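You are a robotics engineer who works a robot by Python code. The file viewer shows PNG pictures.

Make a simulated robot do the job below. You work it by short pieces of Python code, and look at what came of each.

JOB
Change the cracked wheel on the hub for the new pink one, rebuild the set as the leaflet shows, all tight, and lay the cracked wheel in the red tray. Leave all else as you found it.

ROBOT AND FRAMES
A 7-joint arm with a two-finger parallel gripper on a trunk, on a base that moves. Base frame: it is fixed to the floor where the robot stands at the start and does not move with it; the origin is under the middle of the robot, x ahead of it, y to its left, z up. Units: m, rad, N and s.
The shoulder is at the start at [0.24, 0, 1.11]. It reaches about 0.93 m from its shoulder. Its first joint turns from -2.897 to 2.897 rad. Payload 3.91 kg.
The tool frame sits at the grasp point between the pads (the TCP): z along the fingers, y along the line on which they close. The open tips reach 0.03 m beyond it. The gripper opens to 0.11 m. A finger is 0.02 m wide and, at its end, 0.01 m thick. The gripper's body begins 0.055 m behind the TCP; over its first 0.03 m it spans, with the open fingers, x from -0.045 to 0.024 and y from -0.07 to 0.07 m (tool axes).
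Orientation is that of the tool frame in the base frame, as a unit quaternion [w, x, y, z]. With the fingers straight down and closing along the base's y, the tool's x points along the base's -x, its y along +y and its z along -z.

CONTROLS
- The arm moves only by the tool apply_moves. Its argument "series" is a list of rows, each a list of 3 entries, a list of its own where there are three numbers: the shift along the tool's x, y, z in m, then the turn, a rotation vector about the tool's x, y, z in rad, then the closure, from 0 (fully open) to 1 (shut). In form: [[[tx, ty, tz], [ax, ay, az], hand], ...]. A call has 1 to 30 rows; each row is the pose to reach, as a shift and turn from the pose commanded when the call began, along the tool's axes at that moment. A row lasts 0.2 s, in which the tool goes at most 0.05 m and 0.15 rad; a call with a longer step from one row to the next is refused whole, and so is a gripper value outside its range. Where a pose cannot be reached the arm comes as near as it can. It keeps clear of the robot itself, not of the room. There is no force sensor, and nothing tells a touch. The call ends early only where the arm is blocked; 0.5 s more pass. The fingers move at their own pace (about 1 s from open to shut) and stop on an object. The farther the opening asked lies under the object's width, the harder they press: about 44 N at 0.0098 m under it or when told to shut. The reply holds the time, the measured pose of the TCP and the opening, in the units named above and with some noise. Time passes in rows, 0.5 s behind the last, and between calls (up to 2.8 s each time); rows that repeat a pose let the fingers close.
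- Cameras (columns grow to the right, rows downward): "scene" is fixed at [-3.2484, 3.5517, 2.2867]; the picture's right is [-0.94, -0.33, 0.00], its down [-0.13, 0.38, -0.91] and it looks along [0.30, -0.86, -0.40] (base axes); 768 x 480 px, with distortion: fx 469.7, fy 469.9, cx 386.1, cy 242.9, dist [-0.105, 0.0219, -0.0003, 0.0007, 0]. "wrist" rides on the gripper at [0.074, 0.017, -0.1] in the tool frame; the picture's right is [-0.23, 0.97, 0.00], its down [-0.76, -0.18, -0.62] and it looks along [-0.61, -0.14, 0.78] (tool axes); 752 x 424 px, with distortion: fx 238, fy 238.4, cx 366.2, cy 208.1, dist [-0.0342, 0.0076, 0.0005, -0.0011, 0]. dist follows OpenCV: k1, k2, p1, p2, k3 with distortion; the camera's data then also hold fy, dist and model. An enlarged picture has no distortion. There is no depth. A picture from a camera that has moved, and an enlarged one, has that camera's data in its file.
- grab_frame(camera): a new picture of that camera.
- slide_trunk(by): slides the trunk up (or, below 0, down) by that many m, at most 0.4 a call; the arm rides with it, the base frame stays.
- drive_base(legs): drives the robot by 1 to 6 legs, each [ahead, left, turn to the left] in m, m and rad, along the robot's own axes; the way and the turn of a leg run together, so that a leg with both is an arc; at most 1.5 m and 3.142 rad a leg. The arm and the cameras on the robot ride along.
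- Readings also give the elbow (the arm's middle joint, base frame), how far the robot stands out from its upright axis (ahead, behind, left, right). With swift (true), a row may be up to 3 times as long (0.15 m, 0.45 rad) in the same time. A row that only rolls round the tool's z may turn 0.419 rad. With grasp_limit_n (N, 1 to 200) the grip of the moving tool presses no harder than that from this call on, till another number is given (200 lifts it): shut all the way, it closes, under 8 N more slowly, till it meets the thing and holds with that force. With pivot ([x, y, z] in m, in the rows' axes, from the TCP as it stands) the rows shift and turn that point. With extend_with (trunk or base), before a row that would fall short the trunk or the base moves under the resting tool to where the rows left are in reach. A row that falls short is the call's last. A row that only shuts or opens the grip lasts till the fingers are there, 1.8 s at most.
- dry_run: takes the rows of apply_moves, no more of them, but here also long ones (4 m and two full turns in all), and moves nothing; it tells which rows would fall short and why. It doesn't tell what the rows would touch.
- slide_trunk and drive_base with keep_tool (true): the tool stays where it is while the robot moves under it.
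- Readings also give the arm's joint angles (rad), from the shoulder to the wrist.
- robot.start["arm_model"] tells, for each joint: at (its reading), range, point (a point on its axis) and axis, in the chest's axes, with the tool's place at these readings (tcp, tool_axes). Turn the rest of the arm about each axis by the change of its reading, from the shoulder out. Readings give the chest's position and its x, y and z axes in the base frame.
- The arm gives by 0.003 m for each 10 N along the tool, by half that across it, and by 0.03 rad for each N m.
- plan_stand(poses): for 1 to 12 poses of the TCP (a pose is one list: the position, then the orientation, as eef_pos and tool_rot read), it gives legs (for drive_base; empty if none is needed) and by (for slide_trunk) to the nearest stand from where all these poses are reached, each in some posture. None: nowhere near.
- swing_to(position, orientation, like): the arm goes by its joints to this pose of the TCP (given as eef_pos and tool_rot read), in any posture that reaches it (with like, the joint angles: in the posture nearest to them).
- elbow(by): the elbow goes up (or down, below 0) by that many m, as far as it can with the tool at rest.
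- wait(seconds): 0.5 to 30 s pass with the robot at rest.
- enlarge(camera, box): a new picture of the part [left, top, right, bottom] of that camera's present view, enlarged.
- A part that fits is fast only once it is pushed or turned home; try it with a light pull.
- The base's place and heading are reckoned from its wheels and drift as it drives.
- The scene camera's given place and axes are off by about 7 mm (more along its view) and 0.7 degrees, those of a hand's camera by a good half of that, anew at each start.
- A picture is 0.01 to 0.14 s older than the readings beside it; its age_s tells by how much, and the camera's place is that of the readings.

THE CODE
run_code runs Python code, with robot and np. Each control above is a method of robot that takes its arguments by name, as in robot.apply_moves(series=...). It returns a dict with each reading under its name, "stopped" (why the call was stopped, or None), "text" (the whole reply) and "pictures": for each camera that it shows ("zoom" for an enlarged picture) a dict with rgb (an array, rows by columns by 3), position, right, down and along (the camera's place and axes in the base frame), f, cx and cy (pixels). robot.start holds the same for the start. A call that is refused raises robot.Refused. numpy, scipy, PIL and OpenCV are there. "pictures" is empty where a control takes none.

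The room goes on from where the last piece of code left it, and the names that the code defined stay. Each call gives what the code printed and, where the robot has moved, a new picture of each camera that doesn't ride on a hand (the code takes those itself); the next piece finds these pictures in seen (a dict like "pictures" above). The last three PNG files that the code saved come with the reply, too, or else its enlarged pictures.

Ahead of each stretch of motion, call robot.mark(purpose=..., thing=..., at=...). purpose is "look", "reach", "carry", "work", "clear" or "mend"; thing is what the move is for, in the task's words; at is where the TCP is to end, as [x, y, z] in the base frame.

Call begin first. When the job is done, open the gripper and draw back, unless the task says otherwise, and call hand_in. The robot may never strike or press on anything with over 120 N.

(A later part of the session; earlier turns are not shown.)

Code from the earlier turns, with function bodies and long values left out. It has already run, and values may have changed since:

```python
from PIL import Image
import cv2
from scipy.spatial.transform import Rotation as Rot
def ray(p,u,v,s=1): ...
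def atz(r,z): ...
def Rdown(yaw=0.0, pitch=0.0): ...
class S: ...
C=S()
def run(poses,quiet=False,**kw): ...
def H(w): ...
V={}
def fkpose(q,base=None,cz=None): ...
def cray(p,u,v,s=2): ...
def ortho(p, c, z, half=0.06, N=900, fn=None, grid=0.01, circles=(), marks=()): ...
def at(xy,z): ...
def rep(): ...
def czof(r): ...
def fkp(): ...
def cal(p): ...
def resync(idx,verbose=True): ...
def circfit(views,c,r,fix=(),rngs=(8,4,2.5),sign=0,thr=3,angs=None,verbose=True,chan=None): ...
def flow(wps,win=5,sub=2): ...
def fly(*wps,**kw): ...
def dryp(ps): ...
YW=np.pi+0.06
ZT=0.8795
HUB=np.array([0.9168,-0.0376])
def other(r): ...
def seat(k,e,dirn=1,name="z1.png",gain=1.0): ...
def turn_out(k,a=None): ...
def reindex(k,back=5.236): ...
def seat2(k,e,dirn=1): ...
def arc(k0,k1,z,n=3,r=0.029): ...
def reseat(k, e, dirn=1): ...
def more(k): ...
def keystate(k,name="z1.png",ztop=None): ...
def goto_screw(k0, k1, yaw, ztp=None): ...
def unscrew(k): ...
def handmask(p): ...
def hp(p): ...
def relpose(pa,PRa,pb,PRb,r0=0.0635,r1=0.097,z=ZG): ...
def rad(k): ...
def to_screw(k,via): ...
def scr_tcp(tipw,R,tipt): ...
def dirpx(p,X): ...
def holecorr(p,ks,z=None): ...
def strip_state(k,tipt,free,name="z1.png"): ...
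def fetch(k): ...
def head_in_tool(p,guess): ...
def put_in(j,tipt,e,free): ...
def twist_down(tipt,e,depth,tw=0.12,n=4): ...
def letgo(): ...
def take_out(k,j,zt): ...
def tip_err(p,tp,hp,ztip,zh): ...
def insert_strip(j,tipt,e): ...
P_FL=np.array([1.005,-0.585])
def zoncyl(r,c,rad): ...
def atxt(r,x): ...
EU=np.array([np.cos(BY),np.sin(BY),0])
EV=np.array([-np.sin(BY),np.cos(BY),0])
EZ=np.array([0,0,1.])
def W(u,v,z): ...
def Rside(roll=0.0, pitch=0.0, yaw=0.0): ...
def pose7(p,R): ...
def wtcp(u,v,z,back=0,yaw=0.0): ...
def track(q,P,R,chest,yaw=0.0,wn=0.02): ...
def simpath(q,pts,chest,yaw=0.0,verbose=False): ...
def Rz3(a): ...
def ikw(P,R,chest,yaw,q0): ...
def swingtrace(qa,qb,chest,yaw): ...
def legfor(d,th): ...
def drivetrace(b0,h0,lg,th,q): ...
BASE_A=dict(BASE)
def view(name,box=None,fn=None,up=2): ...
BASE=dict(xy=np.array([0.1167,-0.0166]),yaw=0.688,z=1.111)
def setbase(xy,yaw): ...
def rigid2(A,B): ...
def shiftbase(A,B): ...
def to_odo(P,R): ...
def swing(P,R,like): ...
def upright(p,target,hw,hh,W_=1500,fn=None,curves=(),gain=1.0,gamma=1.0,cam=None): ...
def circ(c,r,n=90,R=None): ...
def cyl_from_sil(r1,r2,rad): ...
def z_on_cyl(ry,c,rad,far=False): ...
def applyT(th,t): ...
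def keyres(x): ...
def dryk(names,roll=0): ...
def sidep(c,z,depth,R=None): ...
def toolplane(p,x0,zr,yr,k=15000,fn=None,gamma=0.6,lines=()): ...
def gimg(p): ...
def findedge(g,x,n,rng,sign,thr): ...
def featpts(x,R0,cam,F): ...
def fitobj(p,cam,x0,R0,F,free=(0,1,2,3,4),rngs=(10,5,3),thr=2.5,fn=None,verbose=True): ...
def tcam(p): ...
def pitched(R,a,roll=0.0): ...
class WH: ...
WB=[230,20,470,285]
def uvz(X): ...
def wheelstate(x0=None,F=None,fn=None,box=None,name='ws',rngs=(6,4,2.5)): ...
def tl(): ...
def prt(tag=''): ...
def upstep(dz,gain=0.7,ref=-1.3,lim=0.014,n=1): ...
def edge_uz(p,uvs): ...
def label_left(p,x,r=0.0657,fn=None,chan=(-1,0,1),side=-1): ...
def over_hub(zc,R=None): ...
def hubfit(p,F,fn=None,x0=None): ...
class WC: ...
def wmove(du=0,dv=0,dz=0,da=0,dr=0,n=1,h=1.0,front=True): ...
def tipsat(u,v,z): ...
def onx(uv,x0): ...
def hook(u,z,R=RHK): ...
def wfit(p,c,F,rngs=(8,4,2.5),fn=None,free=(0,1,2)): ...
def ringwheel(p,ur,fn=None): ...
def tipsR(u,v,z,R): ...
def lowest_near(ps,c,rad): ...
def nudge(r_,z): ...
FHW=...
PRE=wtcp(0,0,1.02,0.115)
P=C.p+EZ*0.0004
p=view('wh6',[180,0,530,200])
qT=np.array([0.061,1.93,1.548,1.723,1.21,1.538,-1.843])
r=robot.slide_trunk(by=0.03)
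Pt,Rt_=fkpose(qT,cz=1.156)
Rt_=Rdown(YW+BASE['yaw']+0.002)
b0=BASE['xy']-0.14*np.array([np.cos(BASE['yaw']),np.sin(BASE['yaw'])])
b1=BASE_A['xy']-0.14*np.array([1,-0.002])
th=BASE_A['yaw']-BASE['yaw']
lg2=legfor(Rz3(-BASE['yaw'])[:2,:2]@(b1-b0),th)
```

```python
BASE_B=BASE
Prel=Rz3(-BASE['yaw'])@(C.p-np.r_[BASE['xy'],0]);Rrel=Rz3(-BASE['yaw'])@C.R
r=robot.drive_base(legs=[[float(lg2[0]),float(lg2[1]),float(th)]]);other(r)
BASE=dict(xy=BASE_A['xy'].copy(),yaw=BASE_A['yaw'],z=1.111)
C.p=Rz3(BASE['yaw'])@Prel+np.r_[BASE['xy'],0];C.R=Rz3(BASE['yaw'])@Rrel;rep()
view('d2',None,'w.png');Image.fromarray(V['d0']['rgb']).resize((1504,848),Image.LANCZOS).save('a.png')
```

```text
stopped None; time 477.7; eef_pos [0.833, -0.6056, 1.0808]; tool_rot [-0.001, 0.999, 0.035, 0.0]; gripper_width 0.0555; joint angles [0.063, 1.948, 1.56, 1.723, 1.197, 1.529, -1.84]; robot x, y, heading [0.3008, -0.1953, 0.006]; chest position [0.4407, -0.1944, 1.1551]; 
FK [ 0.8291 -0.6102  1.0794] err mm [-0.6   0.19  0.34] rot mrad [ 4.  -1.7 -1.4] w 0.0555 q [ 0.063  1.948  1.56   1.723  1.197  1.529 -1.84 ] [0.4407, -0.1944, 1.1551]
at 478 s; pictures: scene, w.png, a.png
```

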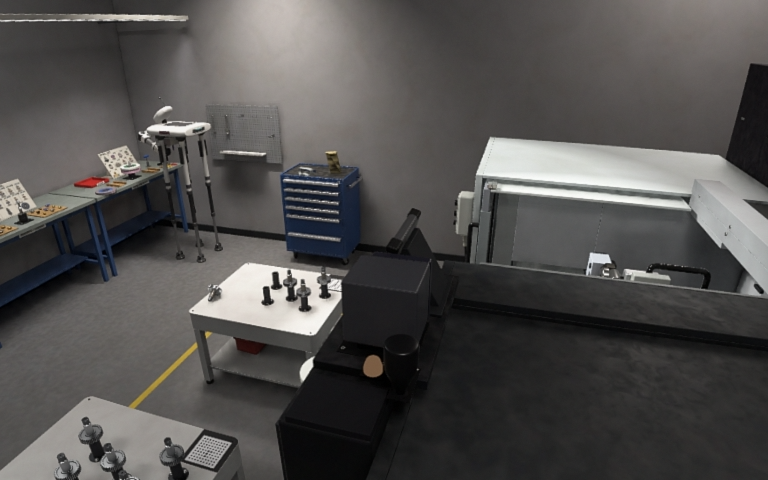

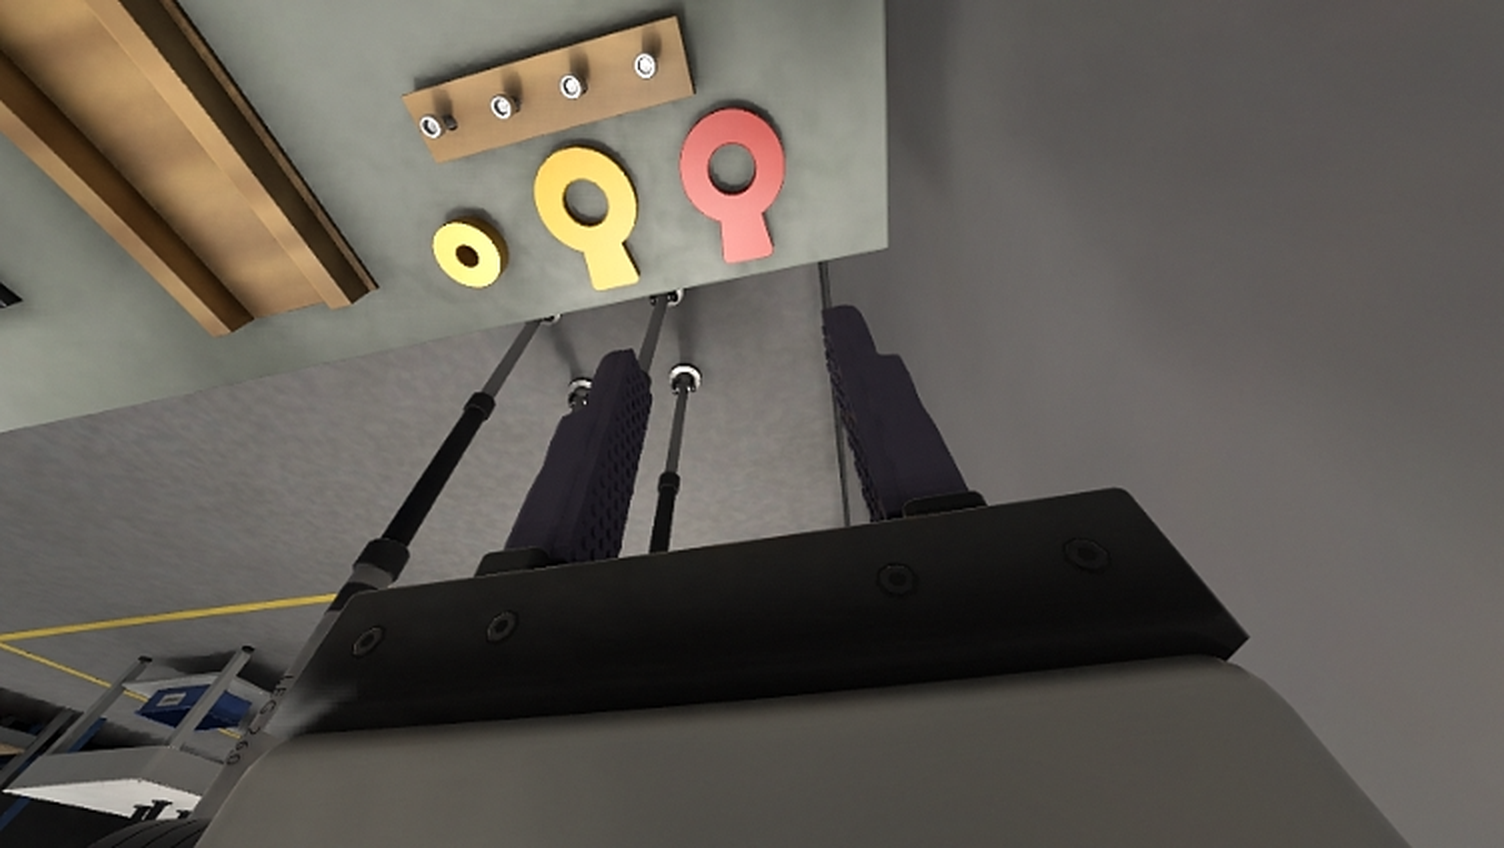

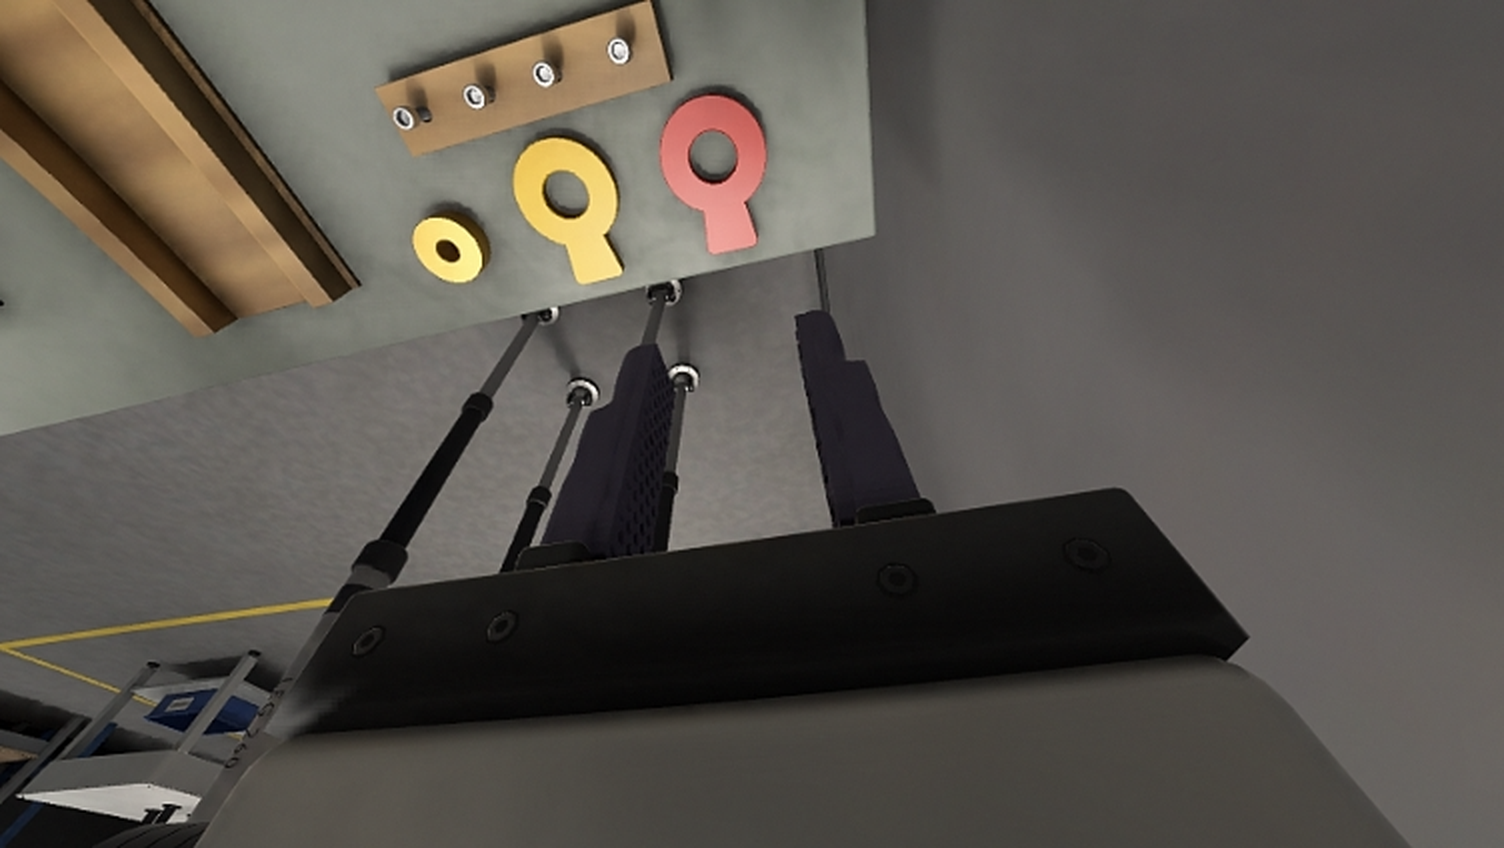

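```python
def patch(p,c,half=0.012,N=97):
    return ortho(p,c,c[2],half,N,grid=None).astype(np.float32)
def match_feats(pa,pb,feats,shift0=np.zeros(3)):
    A=[];B=[]
    for c in feats:
        t=patch(pa,c,0.012,97);im=patch(pb,c+shift0,0.030,241)
        m=cv2.matchTemplate(im,t,cv2.TM_CCOEFF_NORMED);_,v,_,(j,i)=cv2.minMaxLoc(m)
        if v<0.75 or min(i,j)<1 or max(i,j)>143: print('skip',c,v);continue
        di=0.5*(m[i-1,j]-m[i+1,j])/(m[i-1,j]-2*m[i,j]+m[i+1,j]);dj=0.5*(m[i,j-1]-m[i,j+1])/(m[i,j-1]-2*m[i,j]+m[i,j+1])
        B.append(c[:2]);A.append(c[:2]+shift0[:2]-0.00025*np.array([i+di-72,j+dj-72]))
    return np.array(A),np.array(B)
feats=[atz(cray(V['d0'],*uv),z) for uv,z in (((375,88),0.893),((415,156),0.893),((671,81),0.893),((875,234),ZT),((447,251),0.8935),((565,193),0.8875),((713,156),0.8875),((360,286),0.8828),((198,337),0.9023),((757,246),0.8875))]
A,B=match_feats(V['d0'],V['d2'],feats);th,t=rigid2(A,B);print(th,((A@Rz3(th)[:2,:2].T+t-B)*1000).round(2),(B-A).mean(0))
applyT(th,t);rep()
```

```text
0.013908869696653049 [[-0.54 -0.34]
 [-0.6  -0.62]
 [ 0.04  0.33]
 [ 0.11  0.81]
 [ 0.14 -0.13]
 [ 0.09  0.17]
 [-0.06  0.52]
 [ 0.46 -0.48]
 [ 0.02 -0.61]
 [ 0.34  0.32]] [0.0059 0.0085]
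{'xy': array([ 0.4418, -0.192 ]), 'yaw': 0.011908869696653048, 'z': 1.111} [ 0.837  -0.6021  1.0791] 
FK [ 0.8364 -0.6019  1.0794] err mm [-0.61  0.18  0.34] rot mrad [ 4.  -1.7 -1.4] w 0.0555 q [ 0.063  1.948  1.56   1.723  1.197  1.529 -1.84 ] [0.4407, -0.1944, 1.1551]
at 478 s; pictures: none, as the robot has not moved
```

```python
RW=Rdown(YW)
fly((at(P_FL,0.99)-np.array([0.03,0,0]),RW,None,0.04),(at(P_FL,0.945),None,None,0.02));rep()
FLB=[300,100,440,240]
p=view('g0',FLB,'a.png')
def bossfit(p,c,zb,verbose=True):
    a=circfit([p],at(c,zb),0.0135,fix='zr',rngs=(25,10,4),verbose=verbose,sign=1);b=circfit([p],a[:3],0.0135,fix='z',rngs=(6,3),verbose=verbose,sign=1);return b
b=bossfit(p,P_FL,ZT+0.02)
for nm in ('f1','f2','f3','f5','f6'): print(nm,V[nm]['cmd'][0],V[nm]['f'],V[nm]['r']['gripper_width'])
```

```text
rows 10
t 480.8 cmd [ 1.005 -0.585  0.945] dp mm [-4.3 -3.8  1.8] dr [ 0.004  0.002 -0.006] w 0.0555 q [0.052, 1.679, 1.724, 1.349, 1.431, 1.45, -1.431] cz 1.1574
FK [ 1.0035 -0.583   0.9461] err mm [-1.47  2.05  1.12] rot mrad [ 3.8  0.3 -1.1] w 0.0555 q [ 0.052  1.679  1.724  1.349  1.431  1.45  -1.431] [0.4416, -0.1954, 1.1574]
circle [ 1.0044 -0.5834  0.8995  0.0135] n 120 inl 120 med 0.02
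circle [ 1.0044 -0.5834  0.8995  0.0135] n 120 inl 120 med 0.02
f1 [ 0.9168 -0.0376  1.0512] 492.9 0.0524
f2 [ 0.9163 -0.0372  1.0507] 492.9 0.0394
f3 [ 0.9163 -0.0372  1.0627] 492.9 0.0394
f5 [ 1.005  -0.585   0.9205] 492.9 0.0394
f6 [ 1.005  -0.585   0.9205] 492.9 0.0565
at 481 s; pictures: scene, a.png
```

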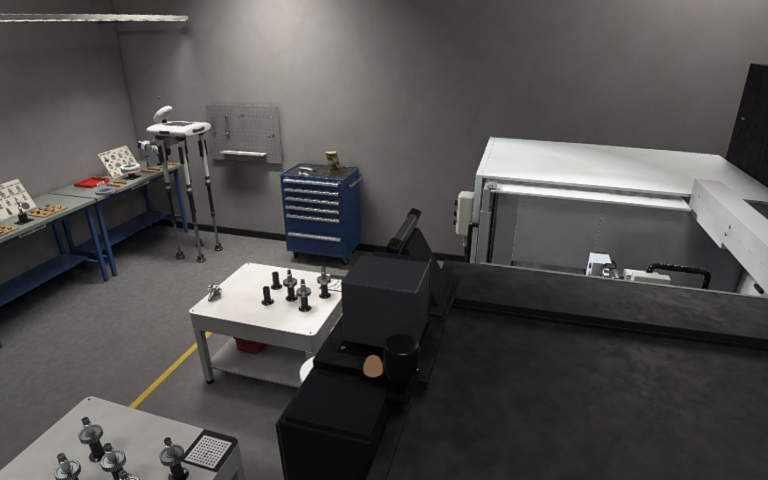

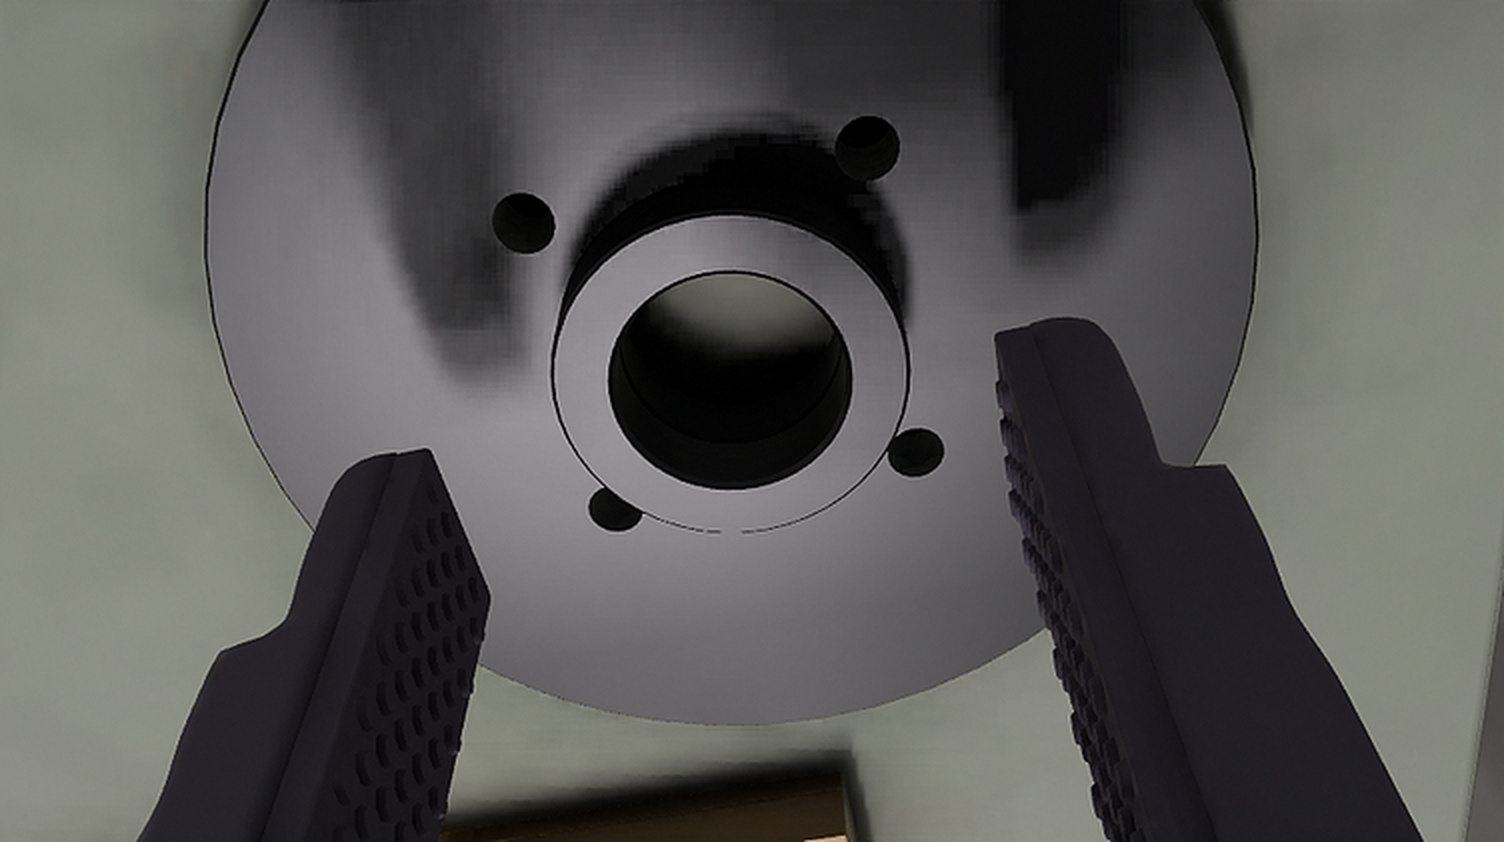

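```python
Pf,Rf=fkp();Pg=at(C.p+(b[:3]-Pf),0.9205)
fly((Pg,None,None,0.01));rep()
robot.mark(purpose="carry",thing="black flange",at=[0.9168,-0.0376,1.0512])
run([(Pg,C.R,1.0)]);rep()
p=view('g1',FLB,'a.png')
def boss_in_tool(p,z0=0.0215,fixz=False):
    cam=tcam(p);R0=np.diag([1.,-1,-1])
    x=fitobj(p,cam,[0,0,z0,0,0],R0,[('arc',0.0135,0,-180,178,0)],free=(0,1) if fixz else (0,1,2),rngs=(16,8,3),verbose=False);return x[:3]
def holes_in_tool(p,c,ang0,dz=0.010,r=0.027,ks=(0,1,2,3)):
    cam=tcam(p);R0=np.diag([1.,-1,-1]);out=[]
    for k in ks:
        a=ang0+k*np.pi/2;x=fitobj(p,cam,[c[0]+r*np.cos(a),c[1]+r*np.sin(a),c[2]+dz,0,0],R0,[('arc',0.0034,0,-180,178,0)],free=(0,1),rngs=(8,4,2.5),verbose=False);out.append(x[:2]-c[:2])
    out=np.array(out);return np.degrees(np.arctan2(out[:,1],out[:,0])).round(2),np.linalg.norm(out,axis=1).round(4)
for nm in ('f2','g1'):
    c=boss_in_tool(V[nm]);print(nm,(c*1000).round(2),holes_in_tool(V[nm],c,np.pi/4))
```

```text
rows 5
t 482.2 cmd [ 1.0058 -0.5854  0.9205] dp mm [-4.7 -3.4  1. ] dr [ 0.004  0.002 -0.012] w 0.0555 q [0.059, 1.648, 1.749, 1.339, 1.454, 1.419, -1.424] cz 1.1574
FK [ 1.0046 -0.5838  0.9225] err mm [-1.2   1.65  1.99] rot mrad [ 3.2  0.2 -6.2] w 0.0555 q [ 0.059  1.648  1.749  1.339  1.454  1.419 -1.424] [0.4416, -0.1954, 1.1574]
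t 482.9 cmd [ 1.0058 -0.5854  0.9205] dp mm [-4.7 -3.5  1. ] dr [ 0.004  0.    -0.012] w 0.0394 q [0.059, 1.648, 1.749, 1.337, 1.454, 1.419, -1.424] cz 1.1574
FK [ 1.0054 -0.5836  0.9226] err mm [-0.44  1.81  2.09] rot mrad [ 3.  -0.2 -4.2] w 0.0394 q [ 0.059  1.648  1.749  1.337  1.454  1.419 -1.424] [0.4416, -0.1954, 1.1574]
f2 [-0.81 -0.18 22.02] (array([  45.05,  134.9 , -134.96,  -45.11]), array([0.0269, 0.027 , 0.0268, 0.0269]))
g1 [-0.53 -0.12 22.6 ] (array([  44.9 ,  134.7 , -135.05,  -45.13]), array([0.0269, 0.0269, 0.0268, 0.0269]))
at 483 s; pictures: scene, a.png
```

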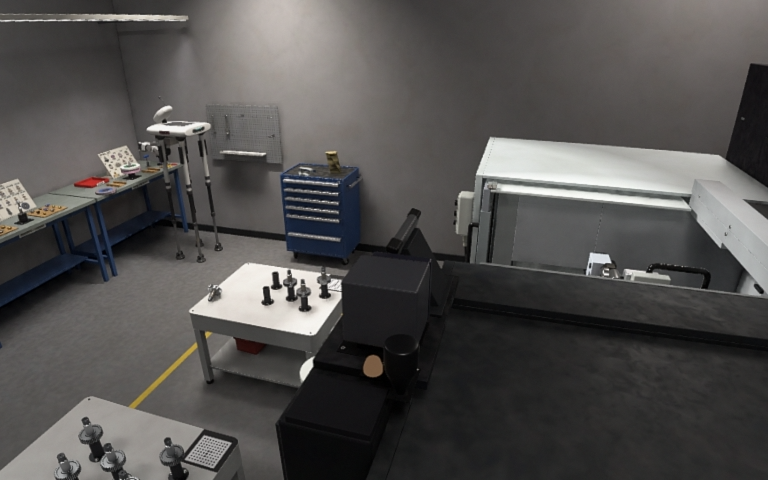

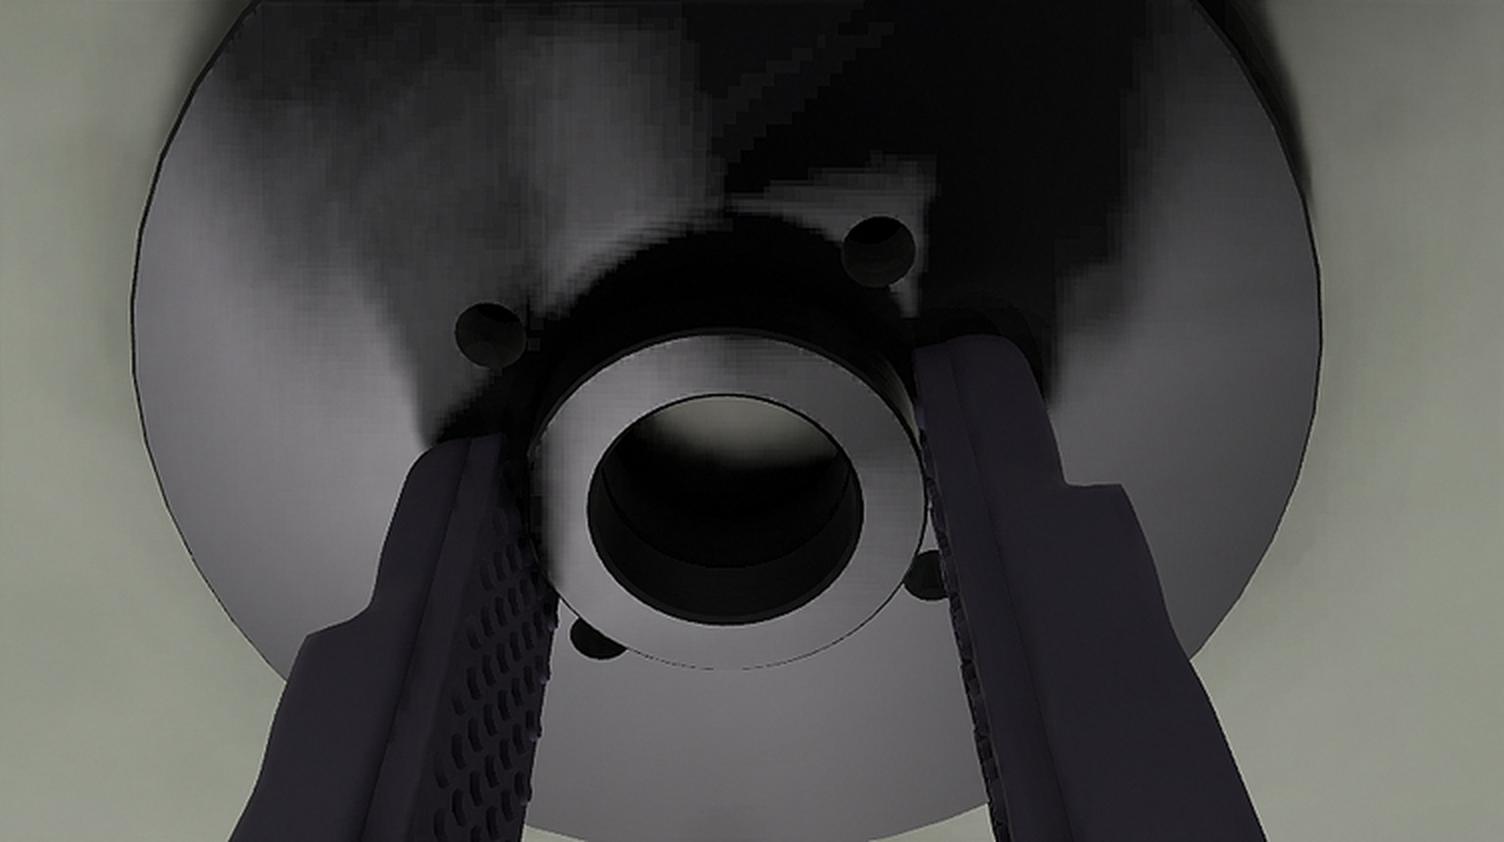

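```python
Rm,t=resync([-3,-2,-1])
Rm=Rot.from_rotvec(Rot.from_matrix(Rm).as_rotvec()*np.array([1,0.5,0.7])).as_matrix()
C.p=C.p+np.array([-0.0008,0.0013,0.0013]);C.R=Rm@C.R
FLc=boss_in_tool(V['g1'])
def fl_tcp(zb,R=RW,c=HUB): return at(c,zb+0.02)-R@FLc     # zb: height of the flange's underside
Th=fl_tcp(1.0485)
ps=flow([(C.p+EZ*0.03,None,None,0.015),(np.array([0.975,-0.45,1.04]),RW,None,0.04),(at(Th,1.118)-EV*0.15,None,None,0.045),(at(Th,1.119)-EV*0.02,None,None,0.035),(at(Th,1.116),None,None,0.015),(at(Th,1.112),None,None,0.01)])
print([uvz(p[0]+p[1]@FLc-EZ*0.02).tolist() for p in ps]);dryp(ps)
run(ps);rep()
p=view('g2',None,'w.png');pz=view('g2z',FLB,'a.png')
```

```text
rot [ 0.0034  0.0001 -0.0038] shift here [-1.0389  1.8603  1.7322]
[-0.4366  0.265  -0.6155] [0.4763 0.2302 2.7339]
[-0.1611 -0.2148  0.2607] [-0.1542  0.0586 -2.3482]
[ 0.5977 -0.0502  0.3548] [-0.3221 -0.2888 -0.3857]
[[0.0548, -0.5506, 0.8837], [0.0548, -0.5506, 0.8942], [0.0533, -0.5416, 0.9106], [0.0499, -0.5205, 0.9288], [0.045, -0.4904, 0.9484], [0.0401, -0.4602, 0.968], [0.0353, -0.429, 0.9868], [0.0303, -0.3936, 1.0026], [0.0253, -0.3539, 1.0154], [0.0202, -0.3131, 1.0274], [0.0152, -0.2723, 1.0394], [0.0101, -0.2315, 1.0514], [0.0051, -0.1908, 1.0634], [0.0015, -0.1525, 1.0719], [0.0, -0.1175, 1.0757], [-0.0, -0.085, 1.0759], [0.0, -0.0525, 1.0762], [-0.0, -0.0258, 1.0757], [-0.0, -0.008, 1.0738], [0.0, -0.0013, 1.0712], [0.0, 0.0, 1.0694]]
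every row is in reach
t 487.6 cmd [ 0.9173 -0.0377  1.112 ] dp mm [-1.1 -5.4 -1.7] dr [-0.     0.    -0.002] w 0.0394 q [-1.436, 1.784, 1.25, 2.046, 1.232, 1.751, -0.726] cz 1.1549
FK [ 0.9158 -0.038   1.1124] err mm [-1.55 -0.33  0.38] rot mrad [3.  0.3 2.9] w 0.0394 q [-1.436  1.784  1.25   2.046  1.232  1.751 -0.726] [0.4427, -0.1936, 1.1549]
at 488 s; pictures: scene, w.png, a.png
```

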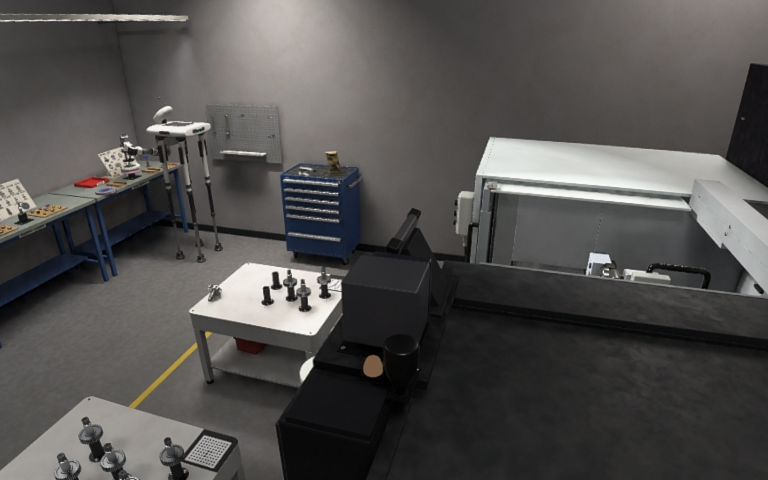

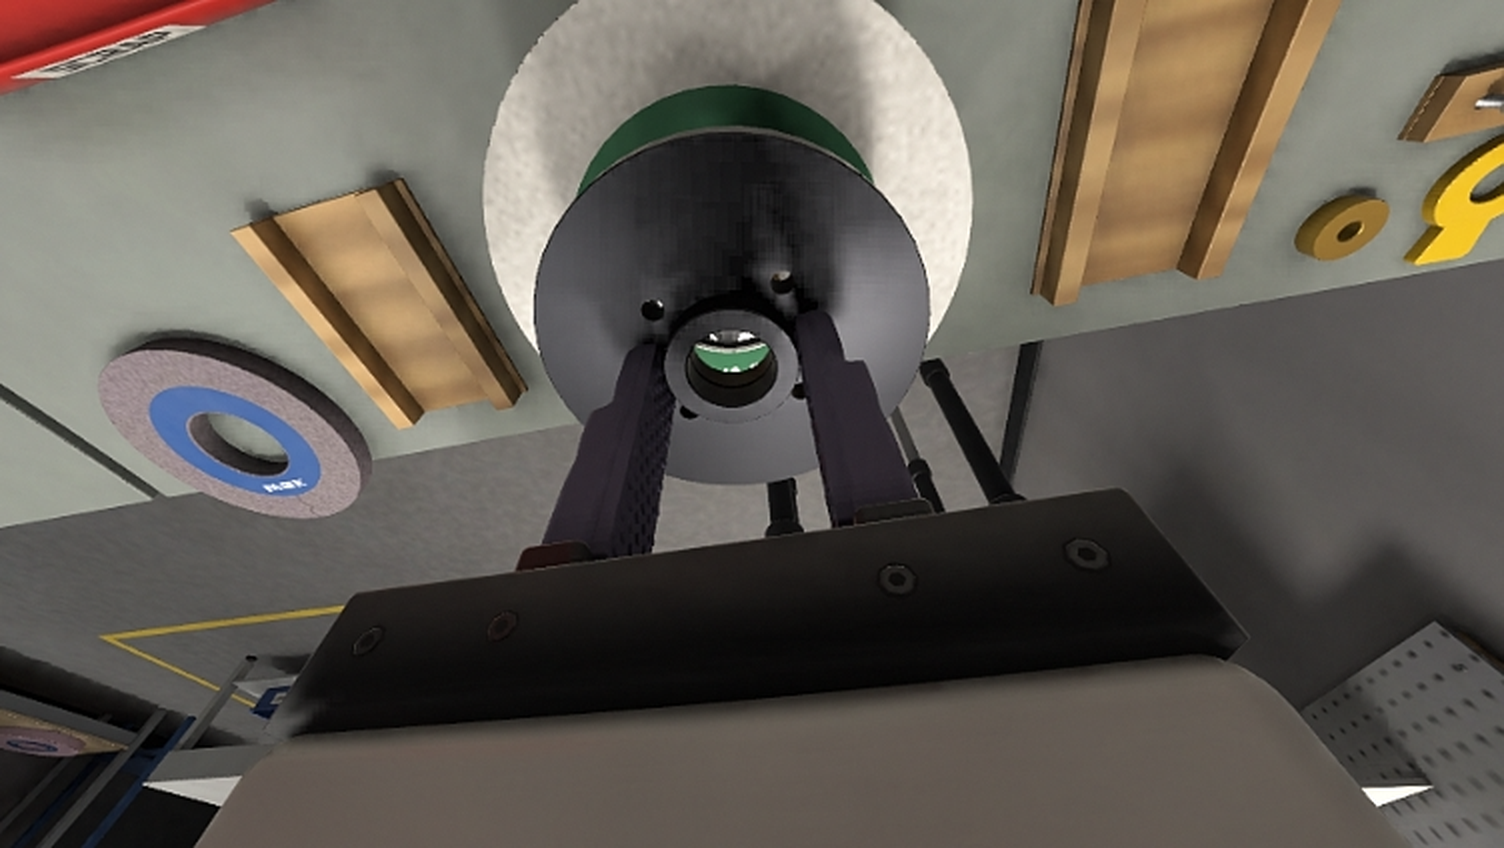

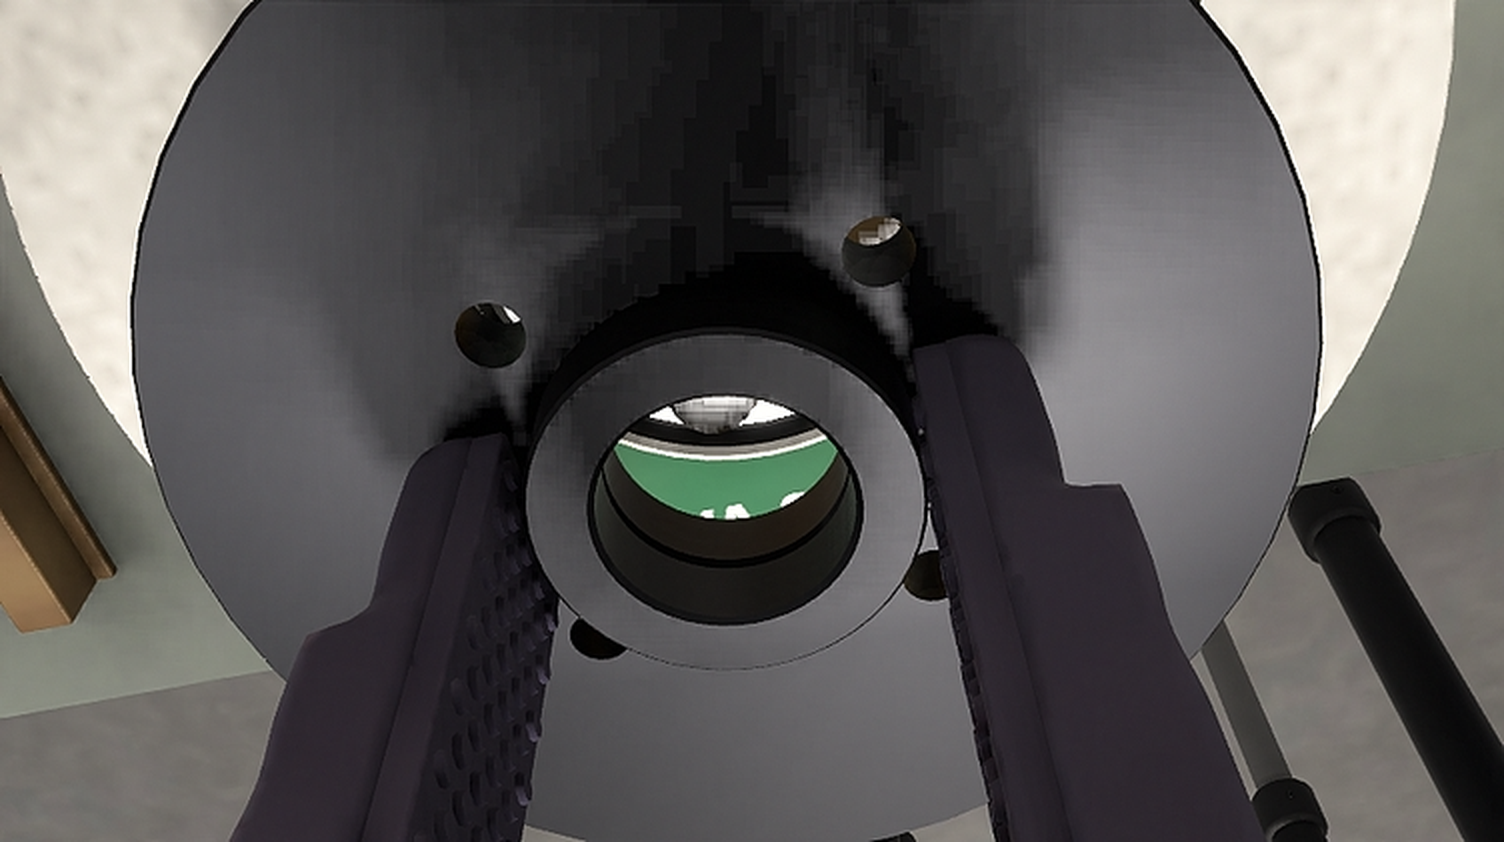

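```python
HBX=[230,0,500,200]
def hub_top(p,fn=None,lab=(-55,55),rim=((-100,-45),(45,100)),free=(0,1,2)):
    F=[('arc',0.0657,0.0002,lab[0],lab[1],0)]+[('arc',0.0995,0,a,b,0) for a,b in rim]
    x=fitobj(p,cal(p),np.r_[at(HUB,1.010),0,0],np.eye(3),F,free=free,rngs=(10,5,2.5),fn=fn,verbose=False);return x[:3]
p=view('g2h',HBX);h=hub_top(p,'a.png');print(h,(h-at(HUB,1.01))*1000)
P_,R_=fkp();print('flange centre',P_+R_@FLc,'off mm',((P_+R_@(FLc+[0,0,0.02])-h)*1000).round(2))
p=V['g2']
E=[]
for x0,y0 in ((20,523),(90,508),(400,456),(480,442),(540,430),(960,352),(1100,330),(1250,305),(1400,277),(1480,263)):
    e=findedge(gimg(p),np.array([x0/2,y0/2]),np.array([0.17,0.985]),5,0,2)
    if e is not None:E.append(atz(cray(p,*e,1),ZT))
E=np.array(E);print(np.polyfit(E[:,1],E[:,0],1),[uvz(e)[0] for e in E])
pf=V['f4'];E=[]
for x0,y0 in ((20,520),(90,506),(200,487),(960,347),(1100,321),(1250,295),(1400,267),(1450,258)):
    e=findedge(gimg(pf),np.array([x0/2,y0/2]),np.array([0.17,0.985]),5,0,2)
    if e is not None:E.append(atz(cray(pf,*e,1),ZT))
E=np.array(E);print(np.polyfit(E[:,1],E[:,0],1),[uvz(e)[0] for e in E])
```

```text
[ 0.9148 -0.0358  1.0112] [-1.9961  1.8339  1.2369]
flange centre [ 0.9152 -0.0379  1.0898] off mm [ 0.43 -2.03 58.55]
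[-0.0602  0.7554] [np.float64(-0.1588), np.float64(-0.1592), np.float64(-0.1592), np.float64(-0.1583), np.float64(-0.1589), np.float64(-0.1587), np.float64(-0.1589), np.float64(-0.1592), np.float64(-0.1585)]
[-0.0613  0.7564] [np.float64(-0.159), np.float64(-0.1586), np.float64(-0.1581), np.float64(-0.157), np.float64(-0.157), np.float64(-0.1573), np.float64(-0.1569), np.float64(-0.1575)]
at 488 s; pictures: a.png
```

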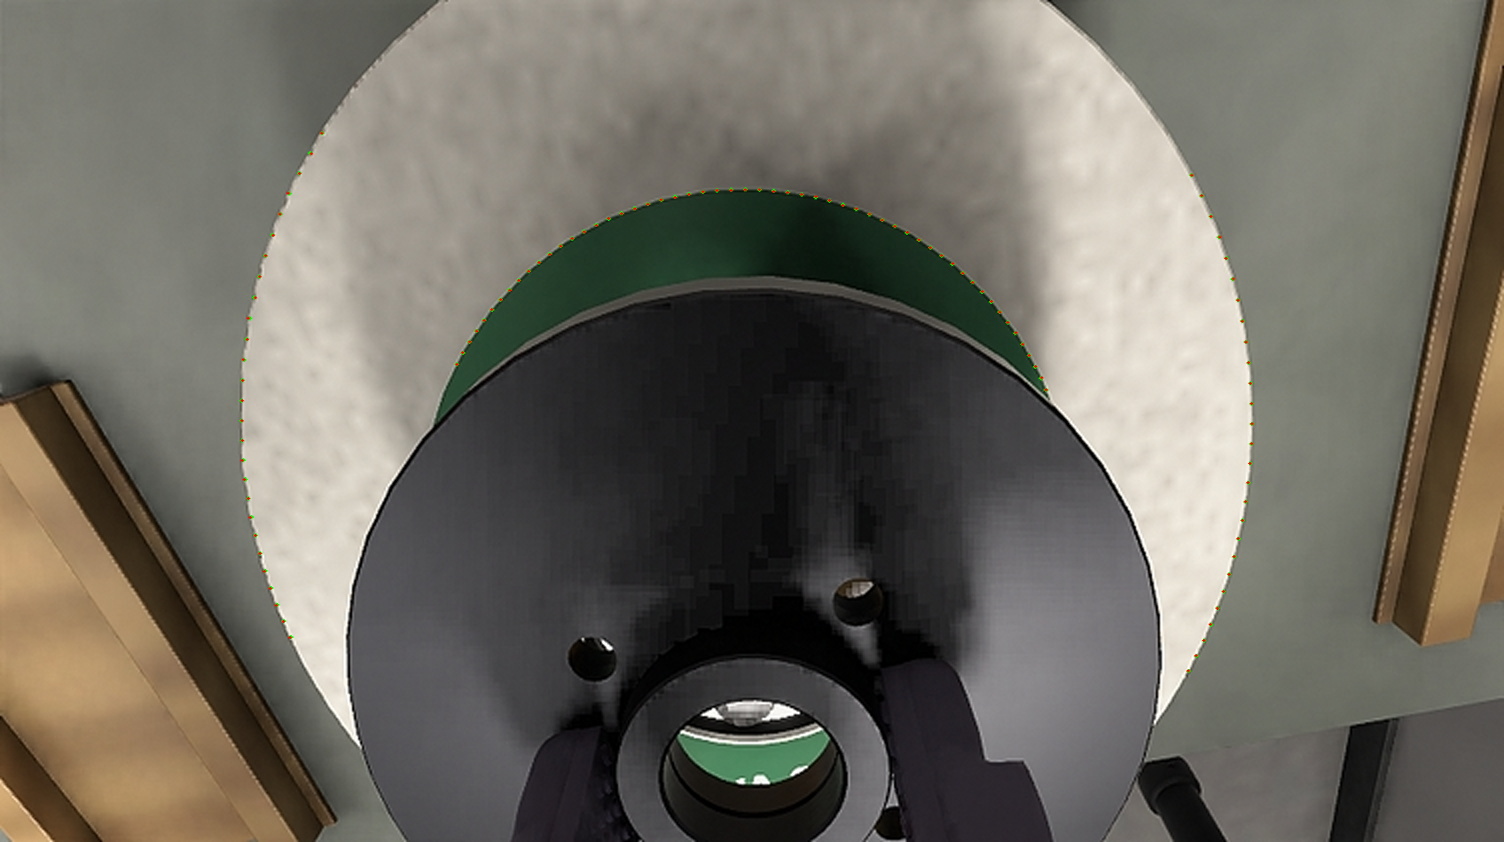

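```python
applyT(0,np.array([0.0016,-0.0016]))
Rc_=Rot.from_rotvec([-0.002,0,-0.001]).as_matrix()@C.R
T=C.p+np.array([-0.0003,0.0020,-0.022])
fly((T+EZ*0.012,Rc_,None,0.008),(T,None,None,0.007));rep()
def stud_in_tool(p,z0,fn=None,r=0.0047):
    x=fitobj(p,tcam(p),[FLc[0],FLc[1],z0,0,0],np.diag([1.,-1,-1]),[('arc',r,0,-180,178,0)],free=(0,1),rngs=(20,8,3),verbose=False,fn=fn);return x[:3]
p=view('g3h',HBX);h=hub_top(p,'a.png',lab=(-50,50));P_,R_=fkp();print(h,'off mm',((P_+R_@(FLc+[0,0,0.02])-h)*1000).round(2))
pz=view('g3z',[335,150,400,215],'b.png');
```

```text
{'xy': array([ 0.4434, -0.1936]), 'yaw': 0.011908869696653048, 'z': 1.111} [ 0.9189 -0.0393  1.112 ] 
rows 6
t 489.1 cmd [ 0.9186 -0.0373  1.09  ] dp mm [-2.3 -3.1 -0.8] dr [ 0.002 -0.    -0.001] w 0.0394 q [-1.443, 1.756, 1.292, 2.068, 1.272, 1.723, -0.726] cz 1.1549
FK [ 0.9178 -0.0375  1.09  ] err mm [-0.86 -0.2  -0.01] rot mrad [2.9 1.6 5.2] w 0.0394 q [-1.443  1.756  1.292  2.068  1.272  1.723 -0.726] [0.4427, -0.1936, 1.1549]
[ 0.9159 -0.0374  1.0109] off mm [ 1.24  0.01 36.53]
at 489 s; pictures: scene, a.png, b.png
```

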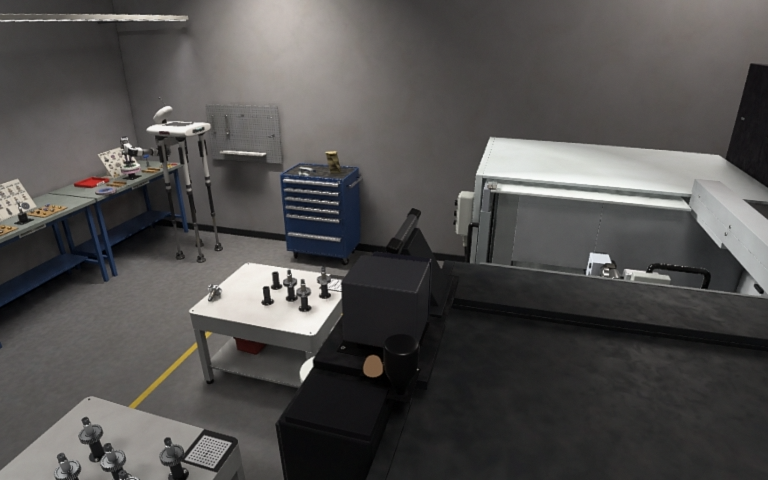

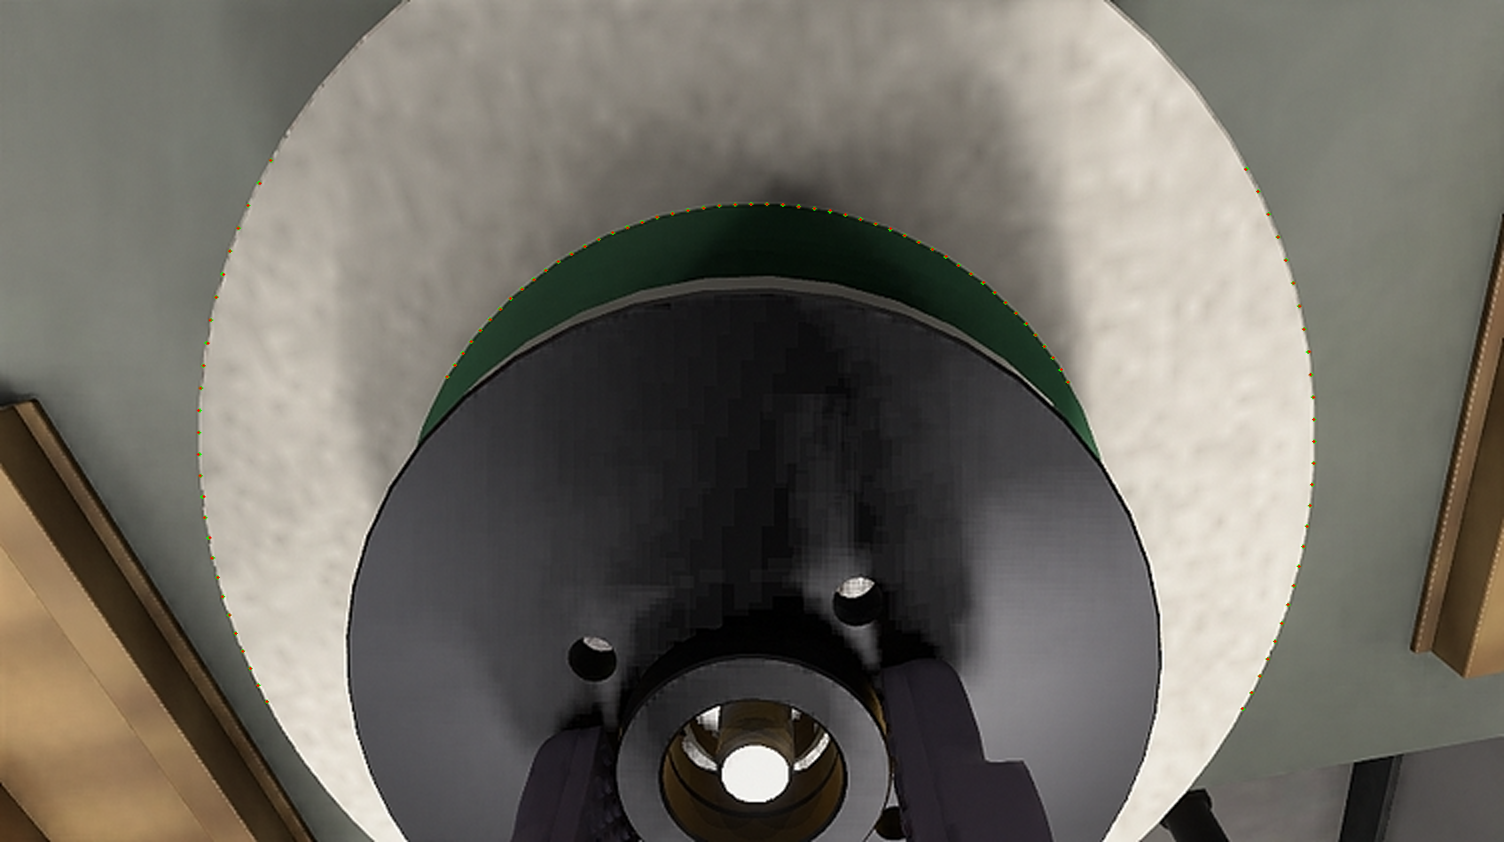

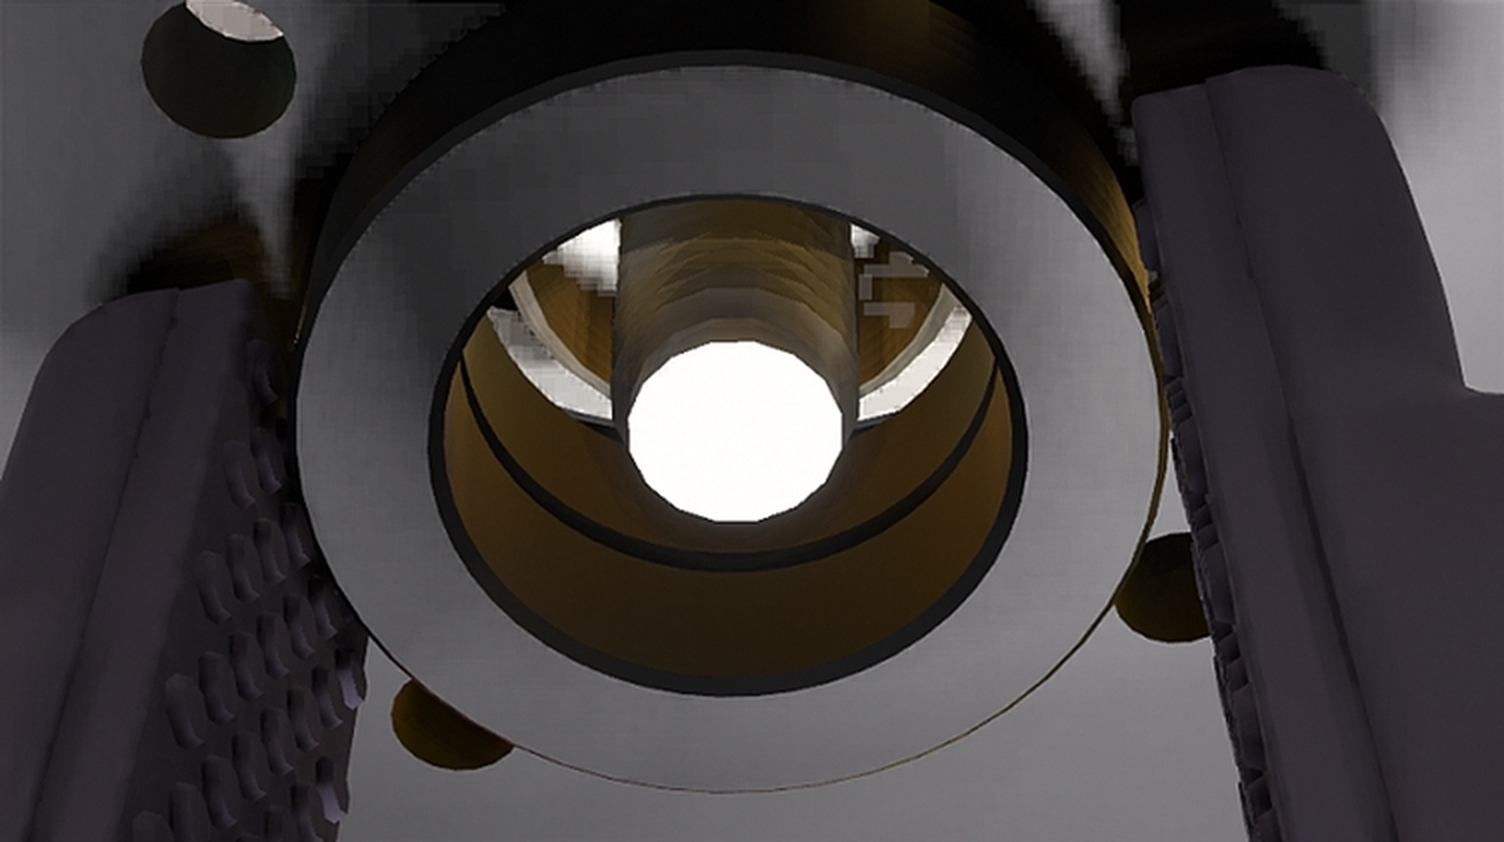

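```python
o,d=ray(tcam(pz),736,431.5,2)
for zt_ in (0.0265,0.0273): print(((o+d*(zt_-o[2])/d[2])-FLc)*1000)
x=fitobj(V['f2'],tcam(V['f2']),[-0.0008,-0.0002,0.022-(1.0627-1.030),0,0],np.diag([1.,-1,-1]),[('arc',0.0046,0,-180,178,0)],free=(0,1,2),rngs=(20,8,3),fn='a.png')
x=fitobj(pz,tcam(pz),[-0.0015,0,0.027,0,0],np.diag([1.,-1,-1]),[('arc',0.0046,0,-180,178,0)],free=(0,1,2),rngs=(20,8,3))
```

```text
[-1.0564  0.1825  3.9017]
[-1.5563  0.067   4.7017]
obj mm [  3.61   0.8  -15.62] tilt mrad [0. 0.] n 177 / 179 med 0.1
obj mm [ 3.46  1.18 18.33] tilt mrad [0. 0.] n 179 / 179 med 0.24
at 489 s; pictures: a.png
```

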